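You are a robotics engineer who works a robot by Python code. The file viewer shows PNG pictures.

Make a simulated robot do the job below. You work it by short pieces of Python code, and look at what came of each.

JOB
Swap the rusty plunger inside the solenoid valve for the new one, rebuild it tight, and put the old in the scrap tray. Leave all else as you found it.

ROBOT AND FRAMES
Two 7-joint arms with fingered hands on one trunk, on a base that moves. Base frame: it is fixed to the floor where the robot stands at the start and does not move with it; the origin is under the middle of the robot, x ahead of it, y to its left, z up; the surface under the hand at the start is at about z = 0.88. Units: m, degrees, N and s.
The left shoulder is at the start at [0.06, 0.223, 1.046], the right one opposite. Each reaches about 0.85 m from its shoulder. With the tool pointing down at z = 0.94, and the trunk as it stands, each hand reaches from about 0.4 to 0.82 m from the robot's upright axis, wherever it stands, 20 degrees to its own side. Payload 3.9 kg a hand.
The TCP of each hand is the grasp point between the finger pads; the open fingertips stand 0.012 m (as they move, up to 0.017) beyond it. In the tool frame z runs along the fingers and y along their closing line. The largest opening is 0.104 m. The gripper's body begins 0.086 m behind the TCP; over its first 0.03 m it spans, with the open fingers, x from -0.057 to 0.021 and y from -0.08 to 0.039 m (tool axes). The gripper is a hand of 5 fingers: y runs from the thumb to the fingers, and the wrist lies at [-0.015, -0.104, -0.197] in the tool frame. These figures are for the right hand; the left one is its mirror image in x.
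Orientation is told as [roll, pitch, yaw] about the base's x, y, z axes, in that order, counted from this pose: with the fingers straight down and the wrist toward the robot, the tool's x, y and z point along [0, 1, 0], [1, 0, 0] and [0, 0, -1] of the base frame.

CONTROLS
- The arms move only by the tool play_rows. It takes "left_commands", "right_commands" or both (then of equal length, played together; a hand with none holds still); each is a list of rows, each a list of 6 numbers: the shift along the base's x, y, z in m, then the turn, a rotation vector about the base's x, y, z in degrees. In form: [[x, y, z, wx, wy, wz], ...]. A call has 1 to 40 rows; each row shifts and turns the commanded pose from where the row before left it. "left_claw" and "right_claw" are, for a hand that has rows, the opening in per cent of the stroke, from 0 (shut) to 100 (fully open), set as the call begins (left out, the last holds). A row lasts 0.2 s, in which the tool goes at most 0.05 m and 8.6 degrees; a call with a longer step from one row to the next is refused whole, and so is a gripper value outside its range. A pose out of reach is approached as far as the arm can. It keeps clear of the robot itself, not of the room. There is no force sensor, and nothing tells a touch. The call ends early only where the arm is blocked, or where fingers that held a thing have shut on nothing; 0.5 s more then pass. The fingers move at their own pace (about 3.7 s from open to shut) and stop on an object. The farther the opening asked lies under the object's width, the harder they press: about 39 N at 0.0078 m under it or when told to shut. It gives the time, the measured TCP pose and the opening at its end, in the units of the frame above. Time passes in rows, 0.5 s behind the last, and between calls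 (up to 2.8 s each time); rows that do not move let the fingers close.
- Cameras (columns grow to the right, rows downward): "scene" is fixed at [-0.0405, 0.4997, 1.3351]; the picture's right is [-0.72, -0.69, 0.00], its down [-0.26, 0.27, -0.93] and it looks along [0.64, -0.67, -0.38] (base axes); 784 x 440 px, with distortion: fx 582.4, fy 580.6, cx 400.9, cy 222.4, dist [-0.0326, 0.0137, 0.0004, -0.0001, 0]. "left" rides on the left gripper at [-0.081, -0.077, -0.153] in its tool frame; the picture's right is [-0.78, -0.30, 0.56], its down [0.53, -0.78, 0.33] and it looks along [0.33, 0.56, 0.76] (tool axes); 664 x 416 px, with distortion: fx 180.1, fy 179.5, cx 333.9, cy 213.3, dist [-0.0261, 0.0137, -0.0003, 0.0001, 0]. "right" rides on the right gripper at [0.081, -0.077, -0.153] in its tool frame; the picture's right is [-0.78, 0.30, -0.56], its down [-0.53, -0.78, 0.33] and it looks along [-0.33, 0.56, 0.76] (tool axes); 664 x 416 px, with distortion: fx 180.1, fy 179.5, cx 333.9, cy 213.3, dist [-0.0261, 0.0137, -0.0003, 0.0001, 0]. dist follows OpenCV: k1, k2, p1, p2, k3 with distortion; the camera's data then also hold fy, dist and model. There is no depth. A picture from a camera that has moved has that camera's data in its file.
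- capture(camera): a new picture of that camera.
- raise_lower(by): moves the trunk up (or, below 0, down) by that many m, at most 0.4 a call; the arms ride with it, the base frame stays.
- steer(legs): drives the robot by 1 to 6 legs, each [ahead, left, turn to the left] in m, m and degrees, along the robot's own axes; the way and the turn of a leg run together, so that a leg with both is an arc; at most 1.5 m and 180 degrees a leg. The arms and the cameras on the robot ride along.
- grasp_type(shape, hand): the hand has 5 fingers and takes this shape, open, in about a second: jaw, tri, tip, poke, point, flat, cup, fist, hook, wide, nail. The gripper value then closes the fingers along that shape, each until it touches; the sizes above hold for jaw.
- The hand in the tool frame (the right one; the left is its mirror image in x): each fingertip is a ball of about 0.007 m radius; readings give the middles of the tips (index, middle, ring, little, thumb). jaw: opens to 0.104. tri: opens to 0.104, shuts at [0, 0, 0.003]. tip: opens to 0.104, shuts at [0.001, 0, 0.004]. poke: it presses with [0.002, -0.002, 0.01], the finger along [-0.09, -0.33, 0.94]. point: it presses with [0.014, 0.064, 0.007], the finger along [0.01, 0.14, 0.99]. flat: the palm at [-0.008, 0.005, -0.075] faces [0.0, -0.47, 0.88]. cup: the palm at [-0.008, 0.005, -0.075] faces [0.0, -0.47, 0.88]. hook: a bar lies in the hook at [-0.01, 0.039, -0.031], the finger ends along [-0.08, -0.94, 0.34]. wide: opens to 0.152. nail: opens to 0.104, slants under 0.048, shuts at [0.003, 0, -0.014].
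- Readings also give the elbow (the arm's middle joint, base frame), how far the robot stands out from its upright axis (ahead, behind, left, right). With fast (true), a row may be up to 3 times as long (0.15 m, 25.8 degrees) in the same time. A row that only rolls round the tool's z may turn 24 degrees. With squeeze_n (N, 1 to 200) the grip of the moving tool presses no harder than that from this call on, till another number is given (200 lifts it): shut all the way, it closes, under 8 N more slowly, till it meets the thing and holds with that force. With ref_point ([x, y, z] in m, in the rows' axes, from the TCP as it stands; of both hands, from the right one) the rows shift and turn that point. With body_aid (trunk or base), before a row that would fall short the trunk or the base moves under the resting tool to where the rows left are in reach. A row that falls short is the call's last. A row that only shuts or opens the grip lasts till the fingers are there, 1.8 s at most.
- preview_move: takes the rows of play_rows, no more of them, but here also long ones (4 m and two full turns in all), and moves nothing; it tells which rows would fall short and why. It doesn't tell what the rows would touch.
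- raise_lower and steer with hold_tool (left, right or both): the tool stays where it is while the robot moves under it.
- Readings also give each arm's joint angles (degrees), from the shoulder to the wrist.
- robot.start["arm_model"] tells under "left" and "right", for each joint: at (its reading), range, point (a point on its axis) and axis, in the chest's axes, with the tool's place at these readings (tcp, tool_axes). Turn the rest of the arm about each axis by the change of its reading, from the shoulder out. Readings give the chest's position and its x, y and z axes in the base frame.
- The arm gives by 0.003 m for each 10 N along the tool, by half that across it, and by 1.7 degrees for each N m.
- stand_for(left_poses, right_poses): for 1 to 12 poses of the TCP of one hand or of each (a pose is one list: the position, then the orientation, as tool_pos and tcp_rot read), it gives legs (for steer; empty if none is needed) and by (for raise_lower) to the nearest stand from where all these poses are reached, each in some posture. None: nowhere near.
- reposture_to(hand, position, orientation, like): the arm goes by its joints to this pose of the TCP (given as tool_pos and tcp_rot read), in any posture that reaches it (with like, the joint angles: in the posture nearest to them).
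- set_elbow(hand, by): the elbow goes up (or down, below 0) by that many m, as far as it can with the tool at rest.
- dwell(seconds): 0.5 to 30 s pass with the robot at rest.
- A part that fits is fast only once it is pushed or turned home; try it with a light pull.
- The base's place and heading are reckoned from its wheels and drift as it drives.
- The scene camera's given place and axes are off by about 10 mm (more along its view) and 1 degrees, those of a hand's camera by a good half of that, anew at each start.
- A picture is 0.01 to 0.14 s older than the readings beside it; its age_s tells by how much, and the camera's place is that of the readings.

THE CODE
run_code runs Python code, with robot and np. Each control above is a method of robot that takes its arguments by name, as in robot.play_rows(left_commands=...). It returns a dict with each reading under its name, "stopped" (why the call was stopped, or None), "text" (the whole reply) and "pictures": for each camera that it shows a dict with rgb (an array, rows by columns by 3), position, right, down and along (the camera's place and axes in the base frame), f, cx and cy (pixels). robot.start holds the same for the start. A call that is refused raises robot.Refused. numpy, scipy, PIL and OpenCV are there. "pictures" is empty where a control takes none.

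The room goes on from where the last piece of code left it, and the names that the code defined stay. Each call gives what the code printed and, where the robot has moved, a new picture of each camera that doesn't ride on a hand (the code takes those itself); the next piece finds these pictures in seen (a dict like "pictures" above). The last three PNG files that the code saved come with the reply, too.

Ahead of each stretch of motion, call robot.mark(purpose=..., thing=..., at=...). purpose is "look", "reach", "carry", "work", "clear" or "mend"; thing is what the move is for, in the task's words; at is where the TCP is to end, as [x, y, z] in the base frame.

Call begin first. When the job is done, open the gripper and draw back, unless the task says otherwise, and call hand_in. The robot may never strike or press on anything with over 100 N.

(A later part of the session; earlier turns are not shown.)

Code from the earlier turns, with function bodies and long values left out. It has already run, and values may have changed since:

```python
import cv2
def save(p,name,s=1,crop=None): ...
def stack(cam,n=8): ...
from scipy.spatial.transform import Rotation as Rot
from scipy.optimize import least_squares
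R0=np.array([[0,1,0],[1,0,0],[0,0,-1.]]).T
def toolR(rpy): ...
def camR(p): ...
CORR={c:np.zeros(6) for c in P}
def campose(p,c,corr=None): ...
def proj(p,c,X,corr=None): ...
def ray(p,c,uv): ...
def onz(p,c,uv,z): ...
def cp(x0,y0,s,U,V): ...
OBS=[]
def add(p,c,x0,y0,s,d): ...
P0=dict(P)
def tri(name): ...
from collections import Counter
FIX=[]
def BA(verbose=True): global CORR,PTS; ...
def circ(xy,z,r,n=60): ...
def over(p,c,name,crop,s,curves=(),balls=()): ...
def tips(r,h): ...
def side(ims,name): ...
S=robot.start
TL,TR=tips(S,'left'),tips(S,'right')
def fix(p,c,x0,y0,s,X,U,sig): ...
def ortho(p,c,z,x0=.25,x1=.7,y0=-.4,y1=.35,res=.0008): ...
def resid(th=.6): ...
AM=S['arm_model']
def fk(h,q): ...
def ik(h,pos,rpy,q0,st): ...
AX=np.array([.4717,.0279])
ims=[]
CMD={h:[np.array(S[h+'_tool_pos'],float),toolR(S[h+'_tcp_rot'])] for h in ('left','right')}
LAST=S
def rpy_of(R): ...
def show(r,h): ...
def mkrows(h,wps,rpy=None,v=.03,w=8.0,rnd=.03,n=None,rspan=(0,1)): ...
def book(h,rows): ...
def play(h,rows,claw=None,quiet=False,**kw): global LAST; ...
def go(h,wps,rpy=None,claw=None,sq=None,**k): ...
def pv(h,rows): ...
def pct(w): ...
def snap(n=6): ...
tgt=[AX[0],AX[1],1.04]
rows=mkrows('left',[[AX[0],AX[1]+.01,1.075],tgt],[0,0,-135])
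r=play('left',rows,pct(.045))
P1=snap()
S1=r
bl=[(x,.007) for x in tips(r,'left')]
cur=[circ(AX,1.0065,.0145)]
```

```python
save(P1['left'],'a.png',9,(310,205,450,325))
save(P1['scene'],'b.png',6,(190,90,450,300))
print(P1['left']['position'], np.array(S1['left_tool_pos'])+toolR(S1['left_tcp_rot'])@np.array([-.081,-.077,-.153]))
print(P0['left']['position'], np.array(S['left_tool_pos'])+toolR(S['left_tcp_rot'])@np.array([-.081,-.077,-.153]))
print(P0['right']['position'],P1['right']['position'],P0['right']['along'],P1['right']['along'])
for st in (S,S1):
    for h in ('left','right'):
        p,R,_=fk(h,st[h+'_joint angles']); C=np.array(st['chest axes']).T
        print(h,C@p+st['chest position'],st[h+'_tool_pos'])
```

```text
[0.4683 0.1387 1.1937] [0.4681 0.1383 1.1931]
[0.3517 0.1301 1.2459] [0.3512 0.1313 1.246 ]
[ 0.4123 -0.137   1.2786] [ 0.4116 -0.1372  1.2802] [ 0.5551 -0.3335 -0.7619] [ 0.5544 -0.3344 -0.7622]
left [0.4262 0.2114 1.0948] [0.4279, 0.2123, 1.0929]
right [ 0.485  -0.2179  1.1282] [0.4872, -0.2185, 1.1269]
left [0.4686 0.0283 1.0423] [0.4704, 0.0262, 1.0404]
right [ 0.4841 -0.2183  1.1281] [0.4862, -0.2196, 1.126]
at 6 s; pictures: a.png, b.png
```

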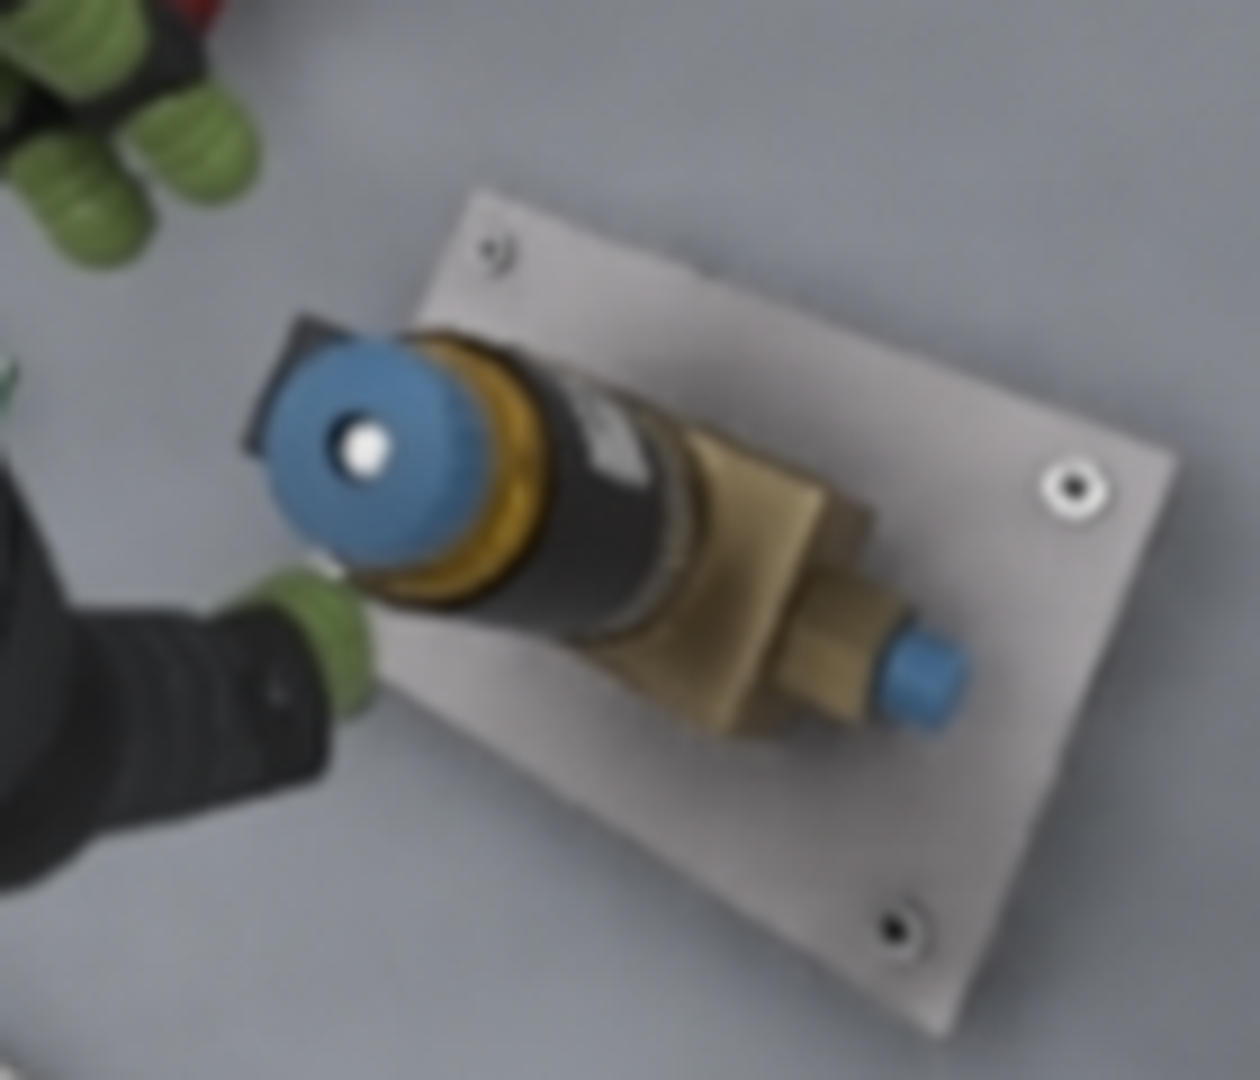

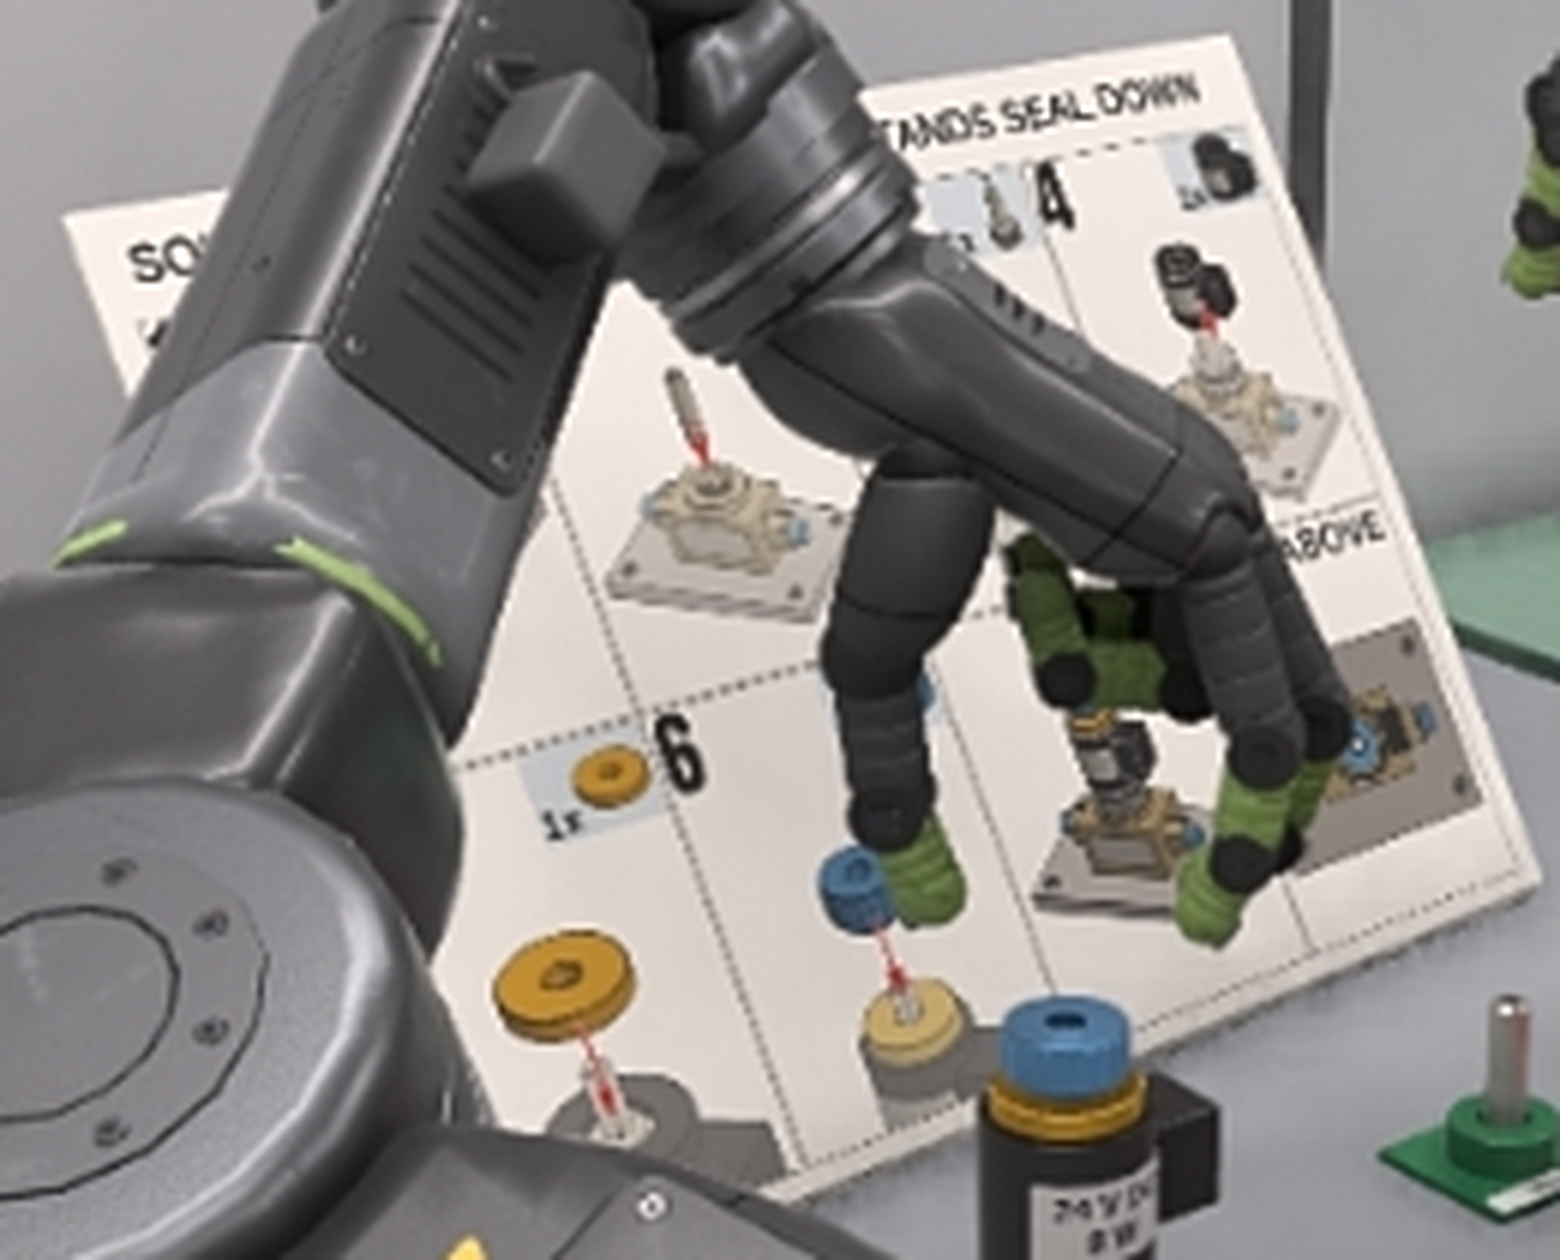

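```python
MP={'left':np.array([-.081,-.077,-.153]),'right':np.array([.081,-.077,-.153])}
MR={h:Rot.from_matrix([toolR(s[h+'_tcp_rot']).T@camR(p[h]) for s,p in ((S,P0),(S1,P1))]).mean().as_matrix() for h in MP}
def attach(Pp,st):
    for h in MP:
        p=Pp[h]
        Rt=Rot.from_matrix([toolR(st[h+'_tcp_rot']),camR(p)@MR[h].T]).mean().as_matrix()
        p['tool']=[(np.array(st[h+'_tool_pos'])+p['position']-Rt@MP[h])/2,Rt]; p['d']=np.zeros(6); p['tips']=np.array(st[h+'_fingertips'])
    return Pp
def tool(p):
    t,R=p['tool']; return t+p['d'][:3],Rot.from_rotvec(p['d'][3:]).as_matrix()@R
def campose(p,c,corr=None):
    k=(corr or CORR)[c]
    if c=='scene': o,R=np.array(p['position']),camR(p)
    else:
        t,Rt=tool(p); o,R=t+Rt@MP[c],Rt@MR[c]
    return o+R@k[:3], R@Rot.from_rotvec(k[3:]).as_matrix()
def tipsP(p): t,R=tool(p); return t+p['tips']@R.T
attach(P0,S);attach(P1,S1)
def snap(n=6): return attach({c:stack(c,n if c!='scene' else 2) for c in ('scene','left','right')},LAST)
FIX=[]
def fix(Pp,c,x0,y0,s,h,d,sig):
    for i,U in d.items(): FIX.append((Pp[c],c,(Pp[h],i),np.array(cp(x0,y0,s,*U)),sig*(1 if i<4 else 2)))
fix(P0,'scene',210,180,6,'left',{0:(168,331),1:(85,367)},.7)
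fix(P0,'scene',430,80,7,'right',{0:(103,388),1:(148,383),2:(193,355)},.7)
fix(P0,'left',270,175,6,'left',{0:(328,168),1:(268,213),2:(192,247),4:(505,797)},.8)
fix(P0,'right',295,175,6,'right',{0:(310,168),1:(368,212),2:(442,247),4:(148,792)},.8)
fix(P1,'left',310,205,9,'left',{0:(207,153),1:(102,217),4:(312,637)},.8)
fix(P1,'scene',310,190,7,'left',{0:(567,365),4:(248,340)},.7)
add(P1['left'],'left',310,205,9,dict(sNR=(492,250),sNL=(1075,487),sFL=(894,929),pNR=(478,186),pNL=(1180,456),pFL=(944,1040),nut=(357,447),cNR=(302,314),cFR=(240,446),bNL=(826,491),bFL=(722,733)))
add(P1['left'],'left',180,130,4,dict(kBL=(836,1044)))
def BA(verbose=True):
    global CORR,PTS
    cnt=Counter(o[2] for o in OBS); names=[k for k in cnt if cnt[k]>1]
    pics=list({id(p):p for p in [o[0] for o in OBS if o[1]!='scene']+[o[2][0] for o in FIX]}.values())
    cs=['scene','left','right']; n0=18+3*len(names)
    x0=np.r_[np.concatenate([CORR[c] for c in cs]),np.concatenate([tri(n) for n in names]),np.concatenate([p['d'] for p in pics])]
    def un(x):
        for i,p in enumerate(pics): p['d']=x[n0+6*i:n0+6*i+6]
        return {c:x[6*i:6*i+6] for i,c in enumerate(cs)},{n:x[18+3*i:21+3*i] for i,n in enumerate(names)}
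    def f(x):
        co,pt=un(x); r=[]
        for p,c,k,uv in OBS:
            if k in pt: r+=list((proj(p,c,pt[k],co)-uv)/0.35)
        for p,c,(ph,i),uv,s in FIX: r+=list((proj(p,c,tipsP(ph)[i],co)-uv)/s)
        for p in pics: r+=list(p['d'][:3]/.0005)+list(p['d'][3:]/np.radians(.08))
        for c in co:
            m=1 if c=='scene' else .55
            r+=list(co[c][:3]/(np.array([.007,.007,.012])*m))+list(co[c][3:]/np.radians(.7*m))
        for g in (['sNL','sFL','sNR','sFR'],['pNL','pFL','pNR','pFR'],['gFL','gNL','gNR','gFR'],['kBL','kBR'],['bNL','bFL','bNR','bFR']):
            g=[k for k in g if k in pt]; z=np.array([pt[k][2] for k in g]); r+=list((z-z.mean())/.0003)
        return np.array(r)
    s=least_squares(f,x0,loss='soft_l1',x_scale=.001,max_nfev=25); CORR,PTS=un(s.x)
    sd=np.sqrt(np.diag(np.linalg.inv(s.jac.T@s.jac)))
    print('rms',np.sqrt(np.mean(s.fun**2)),'max',np.abs(s.fun).max())
    for c in CORR: print(c,CORR[c][:3],np.degrees(CORR[c][3:]))
    for i,n in enumerate(PTS):
        if verbose is True or n in verbose: print(n,PTS[n],sd[18+3*i:21+3*i])
BA()
print((PTS['sFL']+PTS['sNR'])/2,(PTS['pFL']+PTS['pNR'])/2)
print(tool(P0['left'])[0],tool(P1['left'])[0],CMD['left'][0])
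cur=[circ(PTS['nut'],z,r) for z,r in [(1.006,.014),(.995,.014),(.993,.017),(.986,.017),(.986,.0195),(.946,.0195),(.930,.0185)]]
side([over(P0['scene'],'scene',None,(340,250,400,335),12,cur),over(P1['left'],'left',None,(330,230,400,290),12,cur)],'a.png')
```

```text
rms 0.533501750593953 max 2.1917775662294456
scene [-0.0077  0.0003  0.0007] [ 0.6725  0.4123 -0.8889]
left [ 0.0026 -0.0018  0.0016] [-0.2774 -0.4006 -0.2169]
right [-0.0041  0.0005 -0.0012] [0.0698 0.0413 0.8179]
sNL [0.4399 0.0894 0.8924] [0.0005 0.0005 0.0011]
sFL [0.5156 0.0818 0.8923] [0.0007 0.0006 0.0011]
sNR [ 0.4284 -0.026   0.8924] [0.0006 0.0006 0.0011]
nut [0.4722 0.0278 1.0066] [0.0005 0.0005 0.0008]
pNL [0.4298 0.1015 0.8889] [0.0005 0.0005 0.0011]
pFL [0.5277 0.0921 0.8891] [0.0007 0.0006 0.0011]
pNR [ 0.4162 -0.0364  0.889 ] [0.0006 0.0006 0.0011]
pl [ 0.5117 -0.177   0.9308] [0.0009 0.001  0.0012]
gFL [ 0.5386 -0.1547  0.8833] [0.0009 0.0009 0.0013]
gNL [ 0.4902 -0.1495  0.8833] [0.0008 0.0009 0.0013]
gNR [ 0.4847 -0.1988  0.8833] [0.001  0.0011 0.0013]
cNR [ 0.4576 -0.0065  0.9788] [0.0005 0.0005 0.0009]
cFR [ 0.4794 -0.0081  0.9797] [0.0005 0.0005 0.0008]
bNL [0.4546 0.0607 0.9223] [0.0005 0.0005 0.001 ]
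bFL [0.4954 0.0568 0.9223] [0.0007 0.0006 0.001 ]
bNR [ 0.4485 -0.0012  0.9223] [0.0006 0.0006 0.001 ]
kBR [ 0.6276 -0.3353  0.8858] [0.0017 0.0018 0.0014]
kBL [0.6276 0.084  0.8859] [0.0011 0.0007 0.0014]
kTR [ 0.7741 -0.333   1.1458] [0.0037 0.0029 0.0015]
[0.472  0.0279 0.8924] [0.4719 0.0279 0.889 ]
[0.4281 0.2116 1.0928] [0.4708 0.0265 1.0406] [0.4717 0.0279 1.04  ]
at 6 s; pictures: a.png
```

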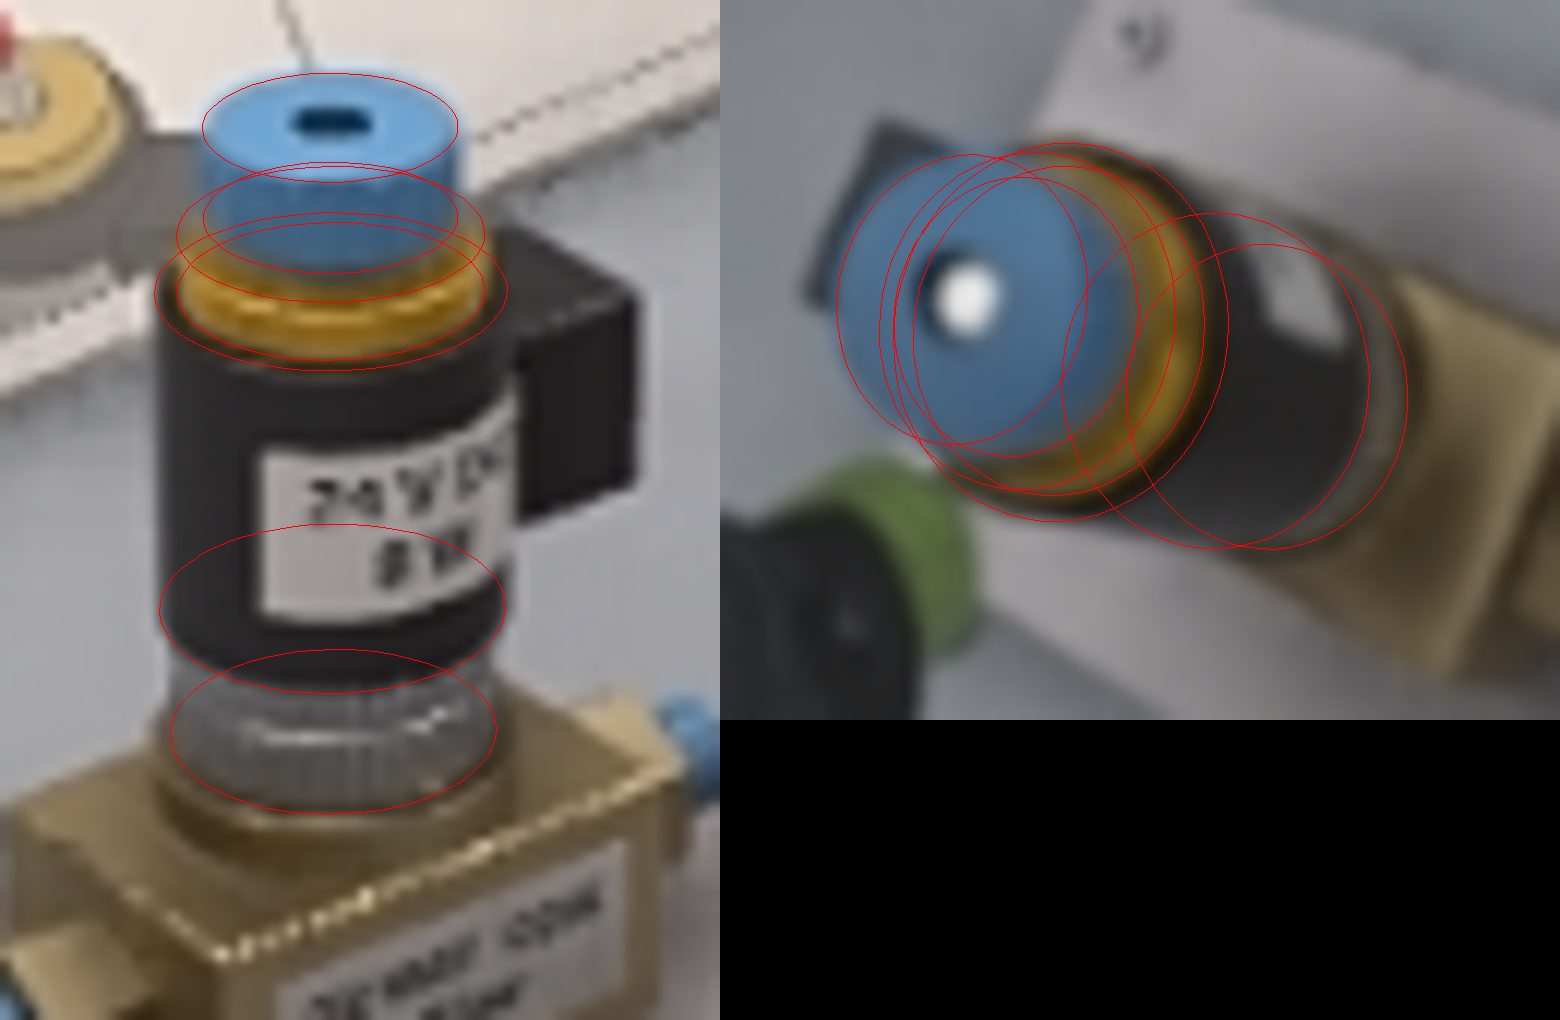

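```python
AX=np.array([.4721,.0278]); BIAS={'left':np.array([-.0007,-.0011,.0004]),'right':np.zeros(3)}
def at(h,xy,z,yaw,off=0.,ox=0.):
    R=toolR([0,0,yaw]); return np.r_[xy[0],xy[1],z]-off*R[:,1]-ox*R[:,0]-BIAS[h]
Z6=[[0]*6]
def look(cur=(),h='left',sc=(320,215,420,335),hc=None,s=7):
    Pp=snap(); bl=[(x,.007) for x in tipsP(Pp[h])[[0,1,4]]]
    hc=hc or ((285,195,415,315) if h=='left' else (255,195,385,315))
    side([over(Pp['scene'],'scene',None,sc,s,cur,bl),over(Pp[h],h,None,hc,7,cur,bl)],'a.png'); print('tool',tool(Pp[h])[0],'minus cmd',tool(Pp[h])[0]-CMD[h][0]); return Pp
robot.mark(purpose='reach',thing='blue cap nut of the solenoid valve',at=[AX[0],AX[1],1.0055])
go('left',[at('left',AX,1.0055,-135,.0011)],v=.012)
play('left',Z6*2,0,squeeze_n=30)
P2=look([circ(AX,1.0065,.014)])
```

```text
t 7.0 stop None left pos [0.4719, 0.0306, 1.0062] rot [0.0, -0.2, -135.1] open 0.0446 | cmd [0.4736 0.0297 1.0051] [   0.    0. -135.]
   tips [[-0.0096, 0.0292, 0.0039], [0.0093, 0.03, 0.0039], [0.0251, -0.0069, -0.0544], [0.0361, -0.0095, -0.0624], [0.0, -0.0302, 0.0034]] q [103.6, 17.2, -65.0, 71.5, 122.9, -105.2, -67.3] base [0.0006, 0.0025, 0.2] chest [0.0226, 0.0004, 1.0524]
t 9.3 stop None left pos [0.4723, 0.0304, 1.0064] rot [0.1, -0.3, -135.0] open 0.017 | cmd [0.4736 0.0297 1.0051] [   0.    0. -135.]
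   tips [[-0.0104, 0.0151, 0.0041], [0.0077, 0.0169, 0.0038], [0.0241, -0.0061, -0.0647], [0.0358, -0.0078, -0.0686], [-0.0004, -0.0166, 0.0021]] q [103.6, 17.3, -64.9, 71.5, 122.9, -105.1, -67.3] base [0.0006, 0.0025, 0.2] chest [0.0229, 0.0003, 1.0524]
tool [0.4726 0.0294 1.0068] minus cmd [-0.001  -0.0003  0.0017]
at 9 s; pictures: scene, a.png
```

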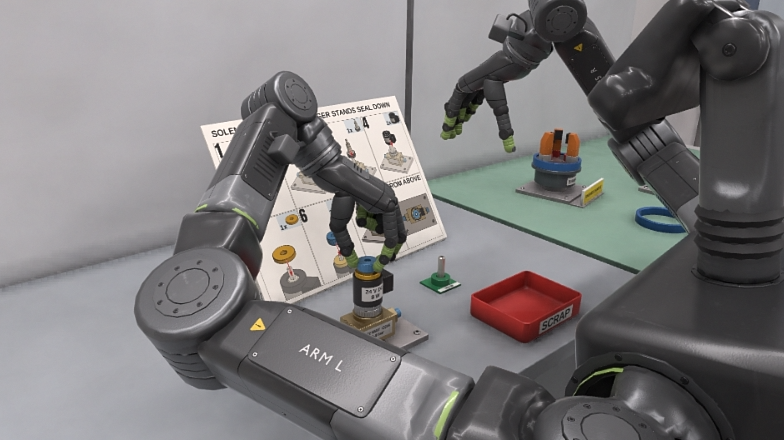

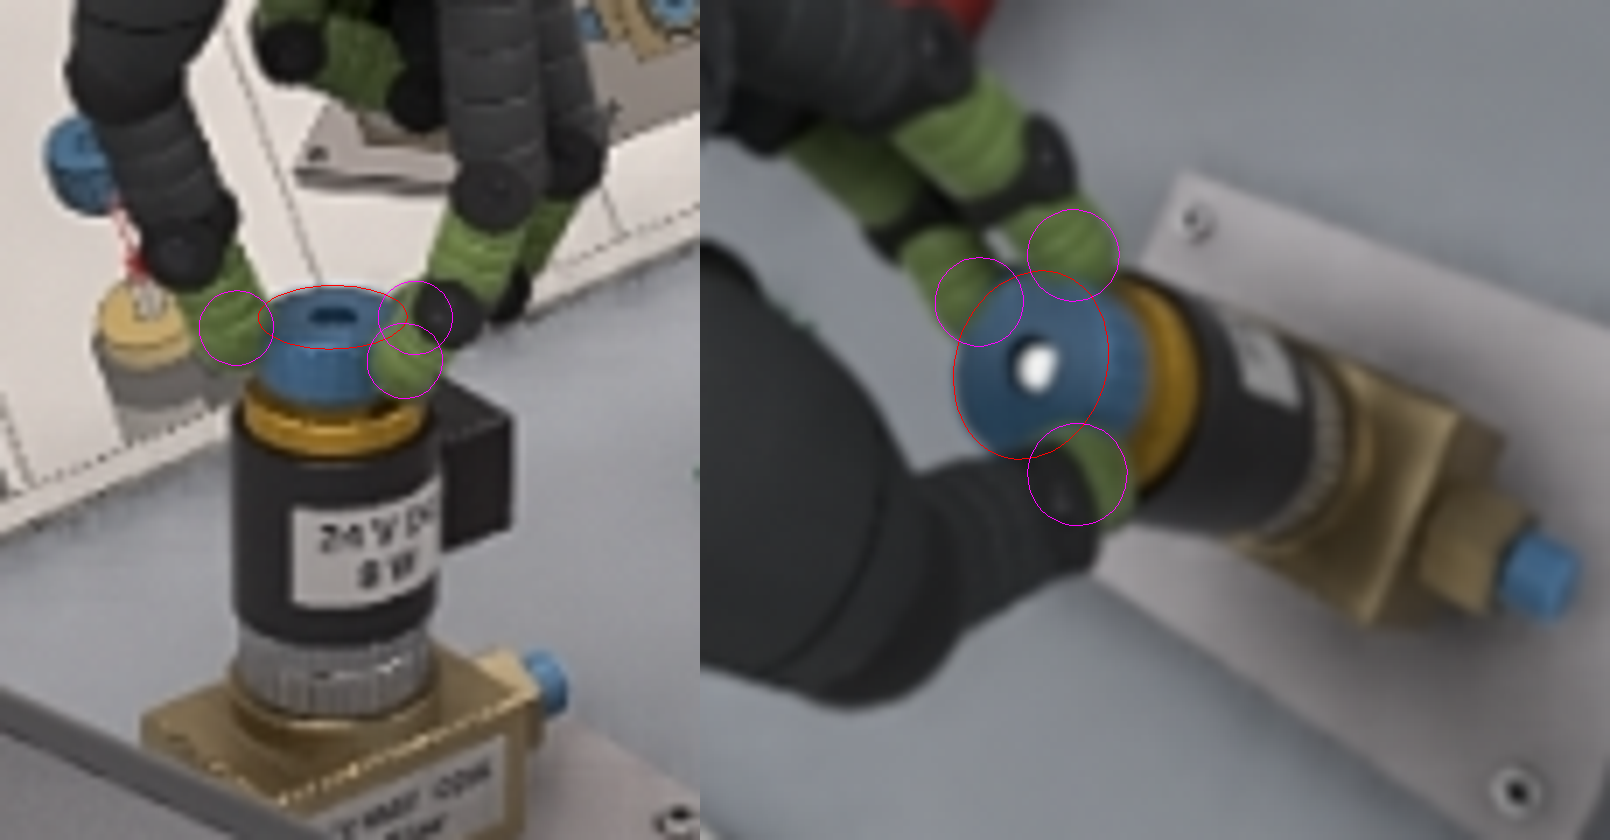

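```python
def twist(h,z1,yaw1,off,step=12,xy=None):
    p0=CMD[h][0]; y0=rpy_of(CMD[h][1])[2]; xy=AX if xy is None else xy
    N=1
    while True:
        k=np.arange(N); wv=np.minimum(1,np.minimum(k+1,N-k)/2.); u=np.r_[0,np.cumsum(wv)]/wv.sum()
        if np.diff(u).max()*abs(yaw1-y0)<=step: break
        N+=1
    e0=p0-at(h,xy,z1,y0,off)
    Q=np.array([at(h,xy,z1,y0+(yaw1-y0)*t,off)+e0*(1-t) for t in u])
    return np.c_[np.diff(Q,axis=0),np.zeros((N,2)),np.diff(u)*(yaw1-y0)]
def hole(p,box=(360,250,376,266)):
    a=p['rgb'][box[1]:box[3],box[0]:box[2]].astype(float)[...,2]
    j,i=np.unravel_index(cv2.GaussianBlur(a,(0,0),1).argmin(),a.shape); x,y=box[0]+i,box[1]+j
    b=p['rgb'][y-3:y+4,x-5:x+6,2].astype(float); w=np.clip(np.median(b)*.9-b,0,None); Y,X=np.mgrid[y-3:y+4,x-5:x+6]
    return np.array([(w*X).sum(),(w*Y).sum()])/w.sum()
def zaxis(p,c,uv,xy=None):
    xy=AX if xy is None else xy
    o,d=ray(p,c,uv); t=(xy-o[:2])@d[:2]/(d[:2]@d[:2]); return o+t*d
for Q in (P0,P1,P2): print(zaxis(Q['scene'],'scene',hole(Q['scene'])))
BIAS['left']=np.array([-.0009,-.0005,.0010])
robot.mark(purpose='work',thing='blue cap nut: unscrew',at=[AX[0],AX[1],1.006])
try: play('left',twist('left',1.006,15,.001))
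except robot.Refused as e:
    print(e); play('left',twist('left',1.006,15,.001,8.5))
P3=look([circ(AX,1.0065,.014)]); print(zaxis(P3['scene'],'scene',hole(P3['scene'])))
```

```text
[0.472  0.0277 1.0066]
[0.4721 0.0278 1.0068]
[0.4722 0.0279 1.0068]
t 12.8 stop None left pos [0.4712, 0.0264, 1.0075] rot [-0.2, -0.3, 15.1] open 0.0181 | cmd [0.472 0.028 1.005] [ 0.  0. 15.]
   tips [[-0.0073, 0.0167, 0.0041], [0.0108, 0.0155, 0.0027], [0.0249, -0.0035, -0.0662], [0.037, -0.0054, -0.0711], [-0.0016, -0.0168, 0.0024]] q [125.6, 20.2, -87.6, 108.8, 79.6, -100.9, 100.4] base [0.0006, 0.0025, 0.2] chest [0.0223, -0.0011, 1.0513]
tool [0.4721 0.0265 1.0072] minus cmd [ 0.0001 -0.0015  0.0022]
[0.4631 0.0186 1.0018]
at 13 s; pictures: scene, a.png
```

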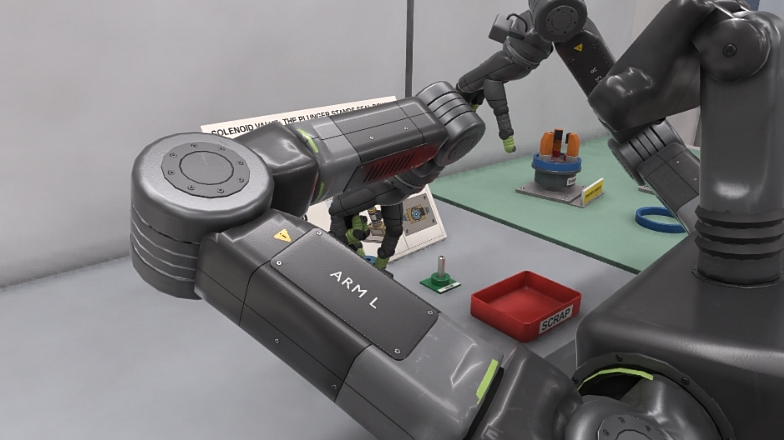

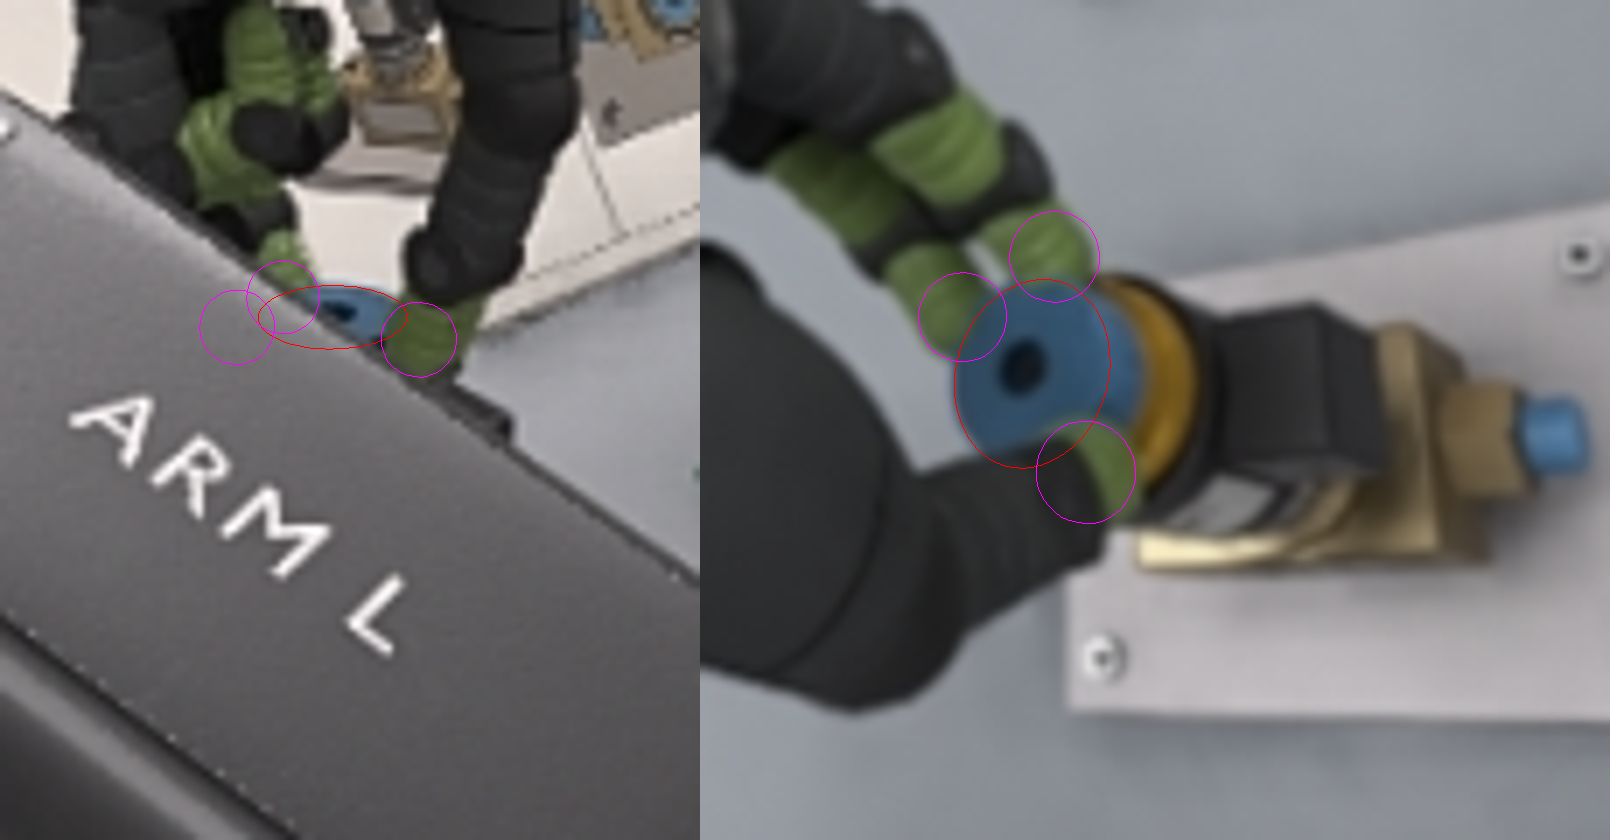

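```python
play('left',Z6,pct(.038))
play('left',twist('left',1.0055,-135,.001,18))
P4=look([circ(AX,1.0065,.014)]); print(zaxis(P4['scene'],'scene',hole(P4['scene'])),LAST['left_elbow'])
side([over(Q['scene'],'scene',None,(345,250,395,295),14) for Q in (P1,P4)],'b.png')
```

```text
t 14.3 stop None left pos [0.4707, 0.028, 1.0065] rot [-0.1, -0.2, 15.0] open 0.0395 | cmd [0.472 0.028 1.005] [ 0.  0. 15.]
   tips [[-0.0084, 0.0268, 0.0044], [0.0091, 0.0259, 0.0049], [0.0254, -0.0079, -0.057], [0.0369, -0.008, -0.063], [-0.0004, -0.0265, 0.0031]] q [125.6, 20.2, -87.6, 108.8, 79.7, -100.8, 100.2] base [0.0006, 0.0025, 0.2] chest [0.0226, -0.001, 1.0526]
t 16.8 stop None left pos [0.4711, 0.0287, 1.0056] rot [-0.2, -0.5, -135.3] open 0.0395 | cmd [0.4737 0.029  1.0045] [   0.    0. -135.]
   tips [[-0.0084, 0.0268, 0.0044], [0.0091, 0.0259, 0.0049], [0.0245, -0.0068, -0.0555], [0.037, -0.0083, -0.0618], [-0.0004, -0.0265, 0.0031]] q [103.8, 17.2, -65.7, 71.2, 123.5, -105.0, -67.7] base [0.0006, 0.0025, 0.2] chest [0.023, -0.0012, 1.0525]
tool [0.471  0.0288 1.0057] minus cmd [-0.0027 -0.0002  0.0012]
[0.4718 0.0274 1.0071] [0.3738, 0.3012, 1.075]
at 17 s; pictures: scene, a.png, b.png
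```

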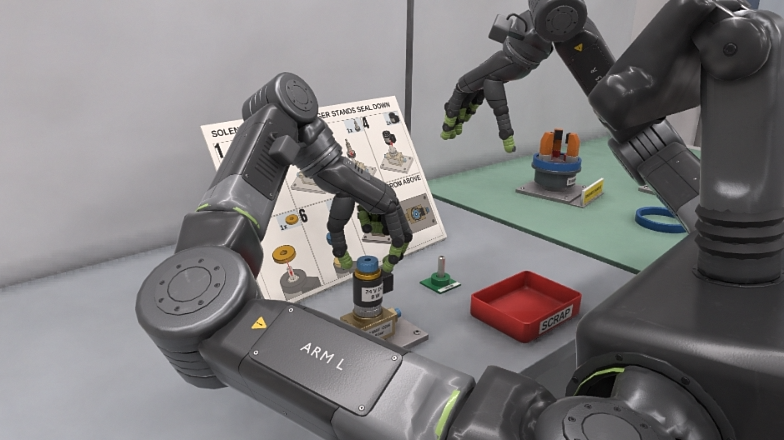

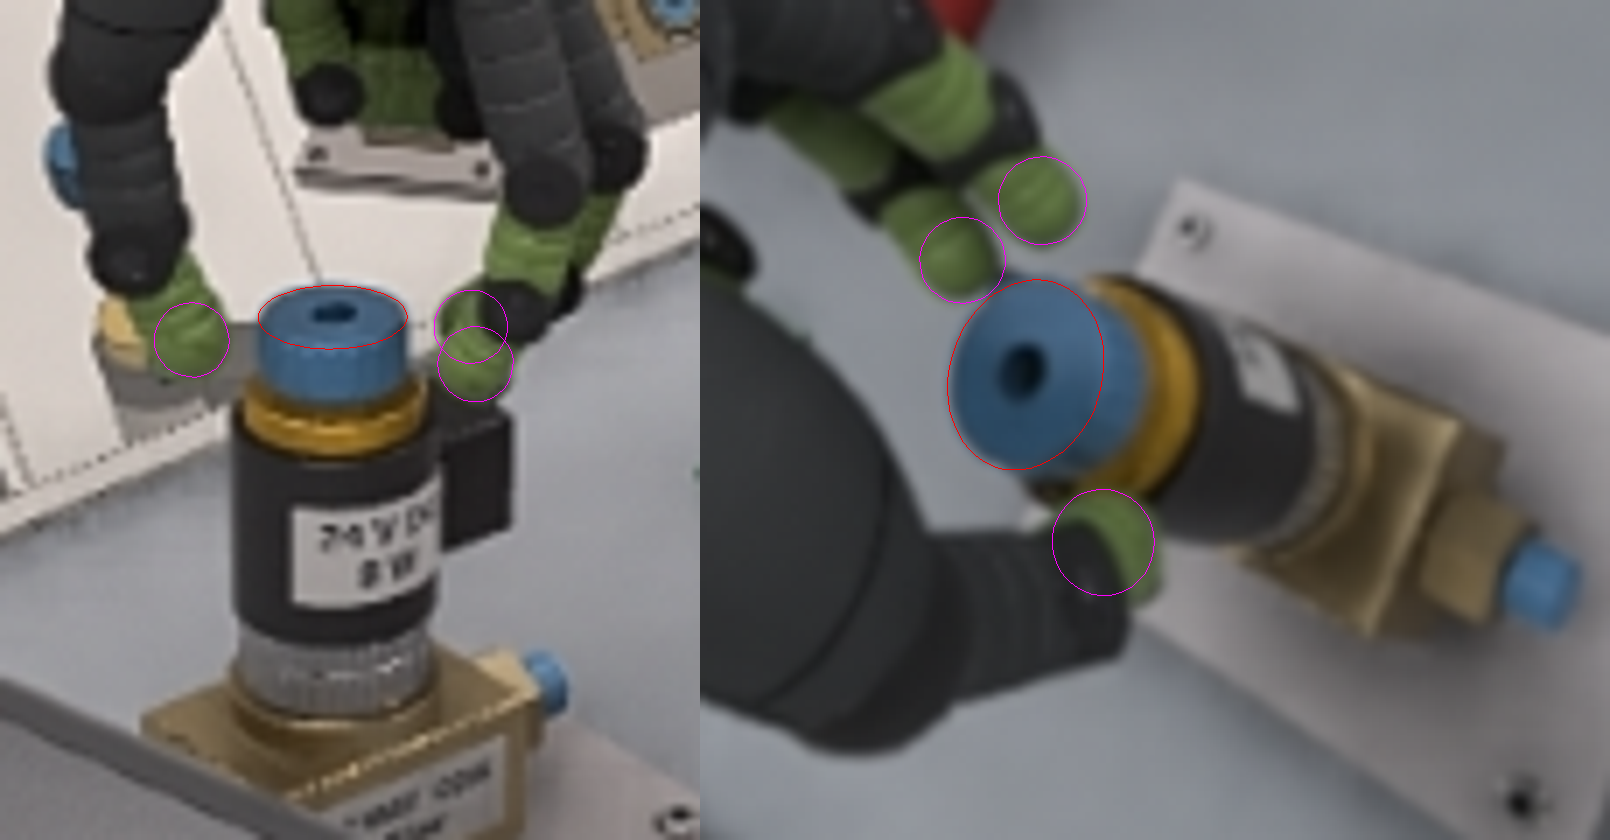

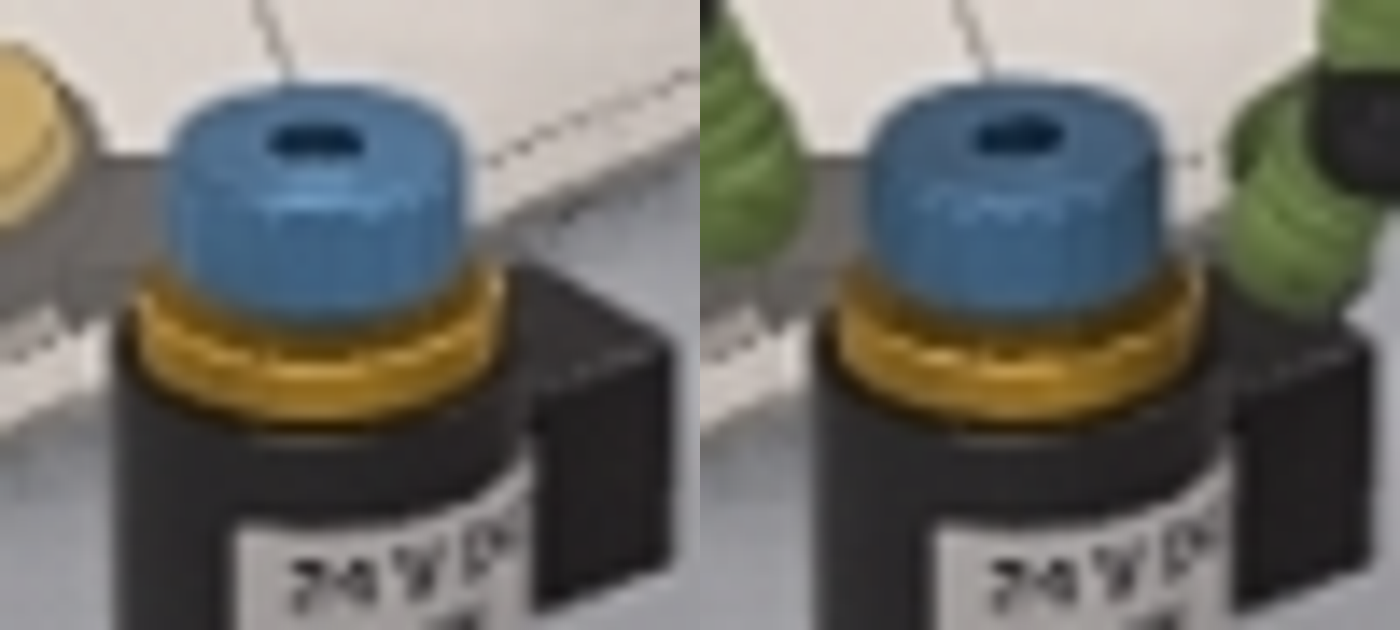

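```python
BIAS['left']=np.array([-.0013,-.0004,.0011])
play('left',Z6,0,squeeze_n=25)
play('left',twist('left',1.0078,0,.001,14))
P5=look([circ(AX,1.0065,.014)]); print(zaxis(P5['scene'],'scene',hole(P5['scene'],(364,254,371,262))),LAST['left_elbow'])
TURN=150+135
```

```text
t 18.6 stop None left pos [0.4716, 0.0285, 1.0059] rot [-0.3, -0.4, -135.0] open 0.0181 | cmd [0.4737 0.029  1.0045] [   0.    0. -135.]
   tips [[-0.0094, 0.0145, 0.0037], [0.0086, 0.0157, 0.0038], [0.0248, -0.0074, -0.0617], [0.0359, -0.0086, -0.0671], [-0.0004, -0.0189, 0.003]] q [103.8, 17.2, -65.7, 71.2, 123.5, -104.9, -67.5] base [0.0006, 0.0025, 0.2] chest [0.0231, -0.0014, 1.0525]
t 21.3 stop None left pos [0.4712, 0.0286, 1.0051] rot [0.0, -0.2, 0.4] open 0.0168 | cmd [0.4724 0.0282 1.0067] [-0.  0. -0.]
   tips [[-0.0081, 0.0158, 0.0037], [0.0087, 0.0163, 0.0033], [0.0252, -0.0044, -0.0659], [0.0374, -0.0049, -0.0701], [-0.0009, -0.0185, 0.003]] q [124.6, 25.3, -87.1, 112.0, 78.4, -92.0, 86.5] base [0.0006, 0.0025, 0.2] chest [0.0221, -0.0008, 1.0541]
tool [0.4722 0.0282 1.0063] minus cmd [-0.0002 -0.     -0.0004]
[0.472  0.0277 1.0074] [0.3336, 0.3453, 1.177]
at 21 s; pictures: scene, a.png
```

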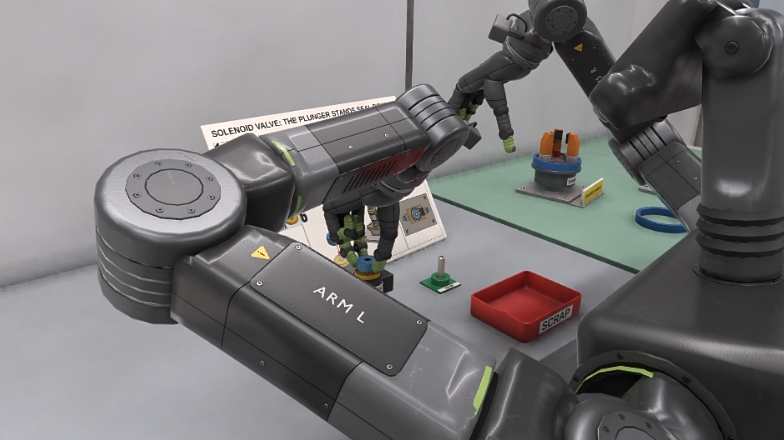

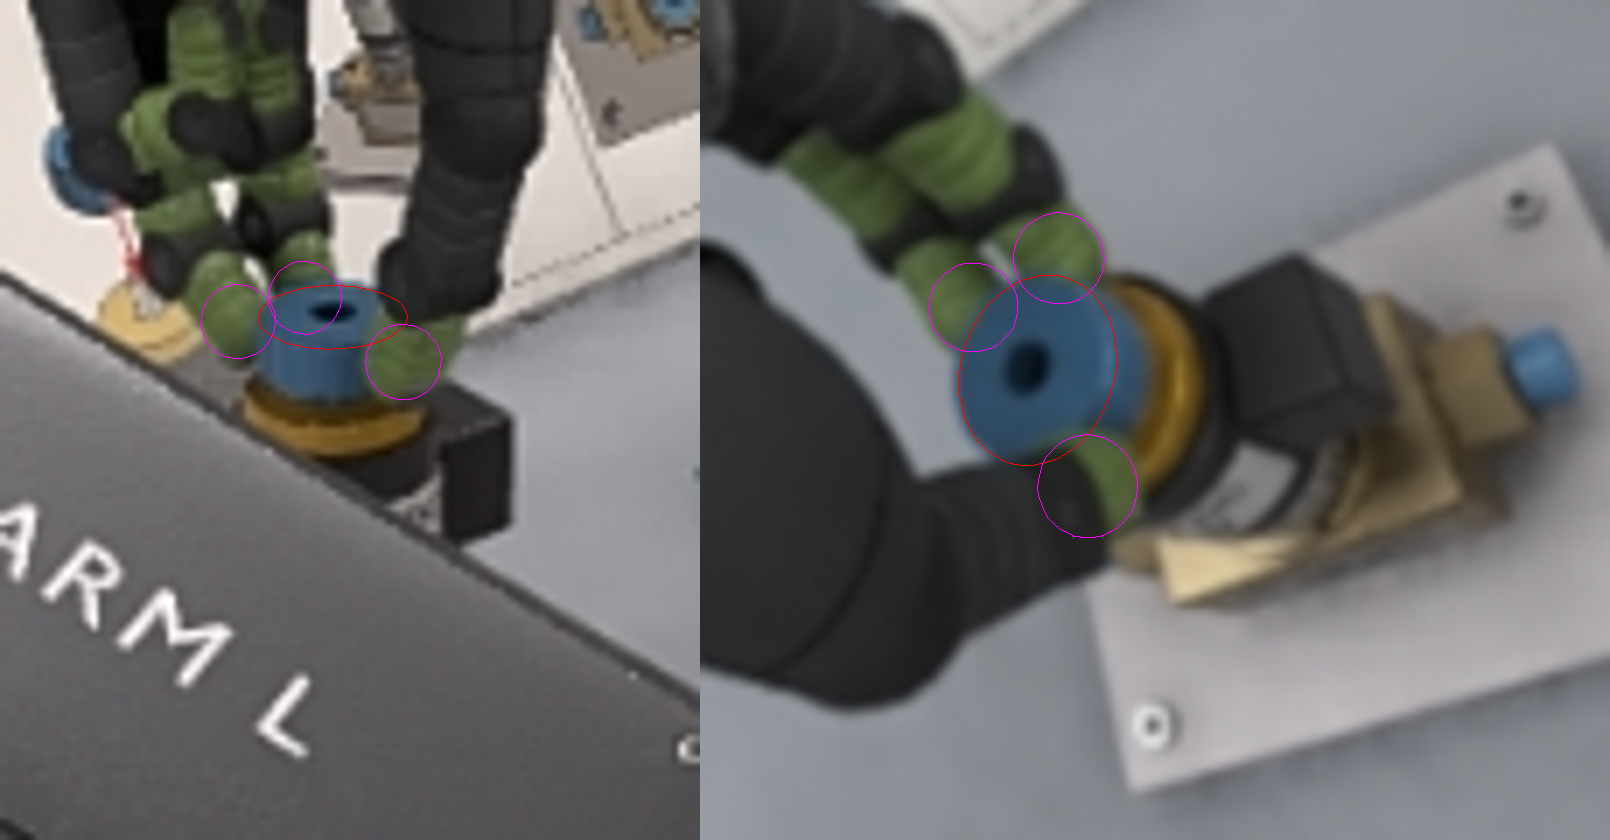

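```python
def nutz(): 
    p=stack('scene',2); return zaxis(p,'scene',hole(p,(364,253,371,262)))
zn=1.0075
for i in range(2):
    zg=1.0055+(zn-1.0071)
    play('left',Z6,pct(.038),quiet=True)
    play('left',twist('left',zg,-150,.001,18),quiet=True); a=nutz()
    play('left',Z6,0,quiet=True)
    play('left',twist('left',zg+.0023,0,.001,14)); TURN+=150; b=nutz()
    print(TURN,a,b)
    if b[2]-zn>.001: break
    zn=b[2]
P5=look([circ(AX,1.0065,.014)])
```

```text
t 30.0 stop None left pos [0.4707, 0.0272, 1.0073] rot [-0.1, -0.3, 0.1] open 0.0172 | cmd [0.4724 0.0282 1.0071] [-0.  0. -0.]
   tips [[-0.0077, 0.0164, 0.0043], [0.0105, 0.016, 0.0038], [0.0249, -0.0053, -0.0648], [0.0372, -0.0064, -0.0693], [0.0001, -0.0164, 0.0031]] q [135.1, 24.8, -98.1, 111.9, 84.6, -82.3, 87.8] base [0.0006, 0.0025, 0.2] chest [0.0226, -0.001, 1.0508]
435 [0.4721 0.0278 1.0075] [0.4757 0.0317 1.0004]
t 38.2 stop None left pos [0.4716, 0.0279, 1.0019] rot [-0.3, -0.5, 0.0] open 0.017 | cmd [0.4724 0.0282 1.    ] [-0.  0. -0.]
   tips [[-0.0076, 0.0164, 0.0039], [0.0104, 0.0166, 0.0038], [0.0249, -0.0041, -0.0655], [0.0372, -0.0058, -0.07], [-0.0011, -0.0181, 0.0031]] q [135.0, 25.0, -99.1, 112.5, 84.0, -81.3, 88.4] base [0.0006, 0.0025, 0.2] chest [0.0221, -0.0024, 1.0512]
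code15:16: RuntimeWarning: invalid value encountered in divide
  return np.array([(w*X).sum(),(w*Y).sum()])/w.sum()
585 [0.472  0.0277 1.008 ] [nan nan nan]
tool [0.4724 0.0284 1.0022] minus cmd [0.     0.0002 0.0023]
at 38 s; pictures: scene, a.png
```

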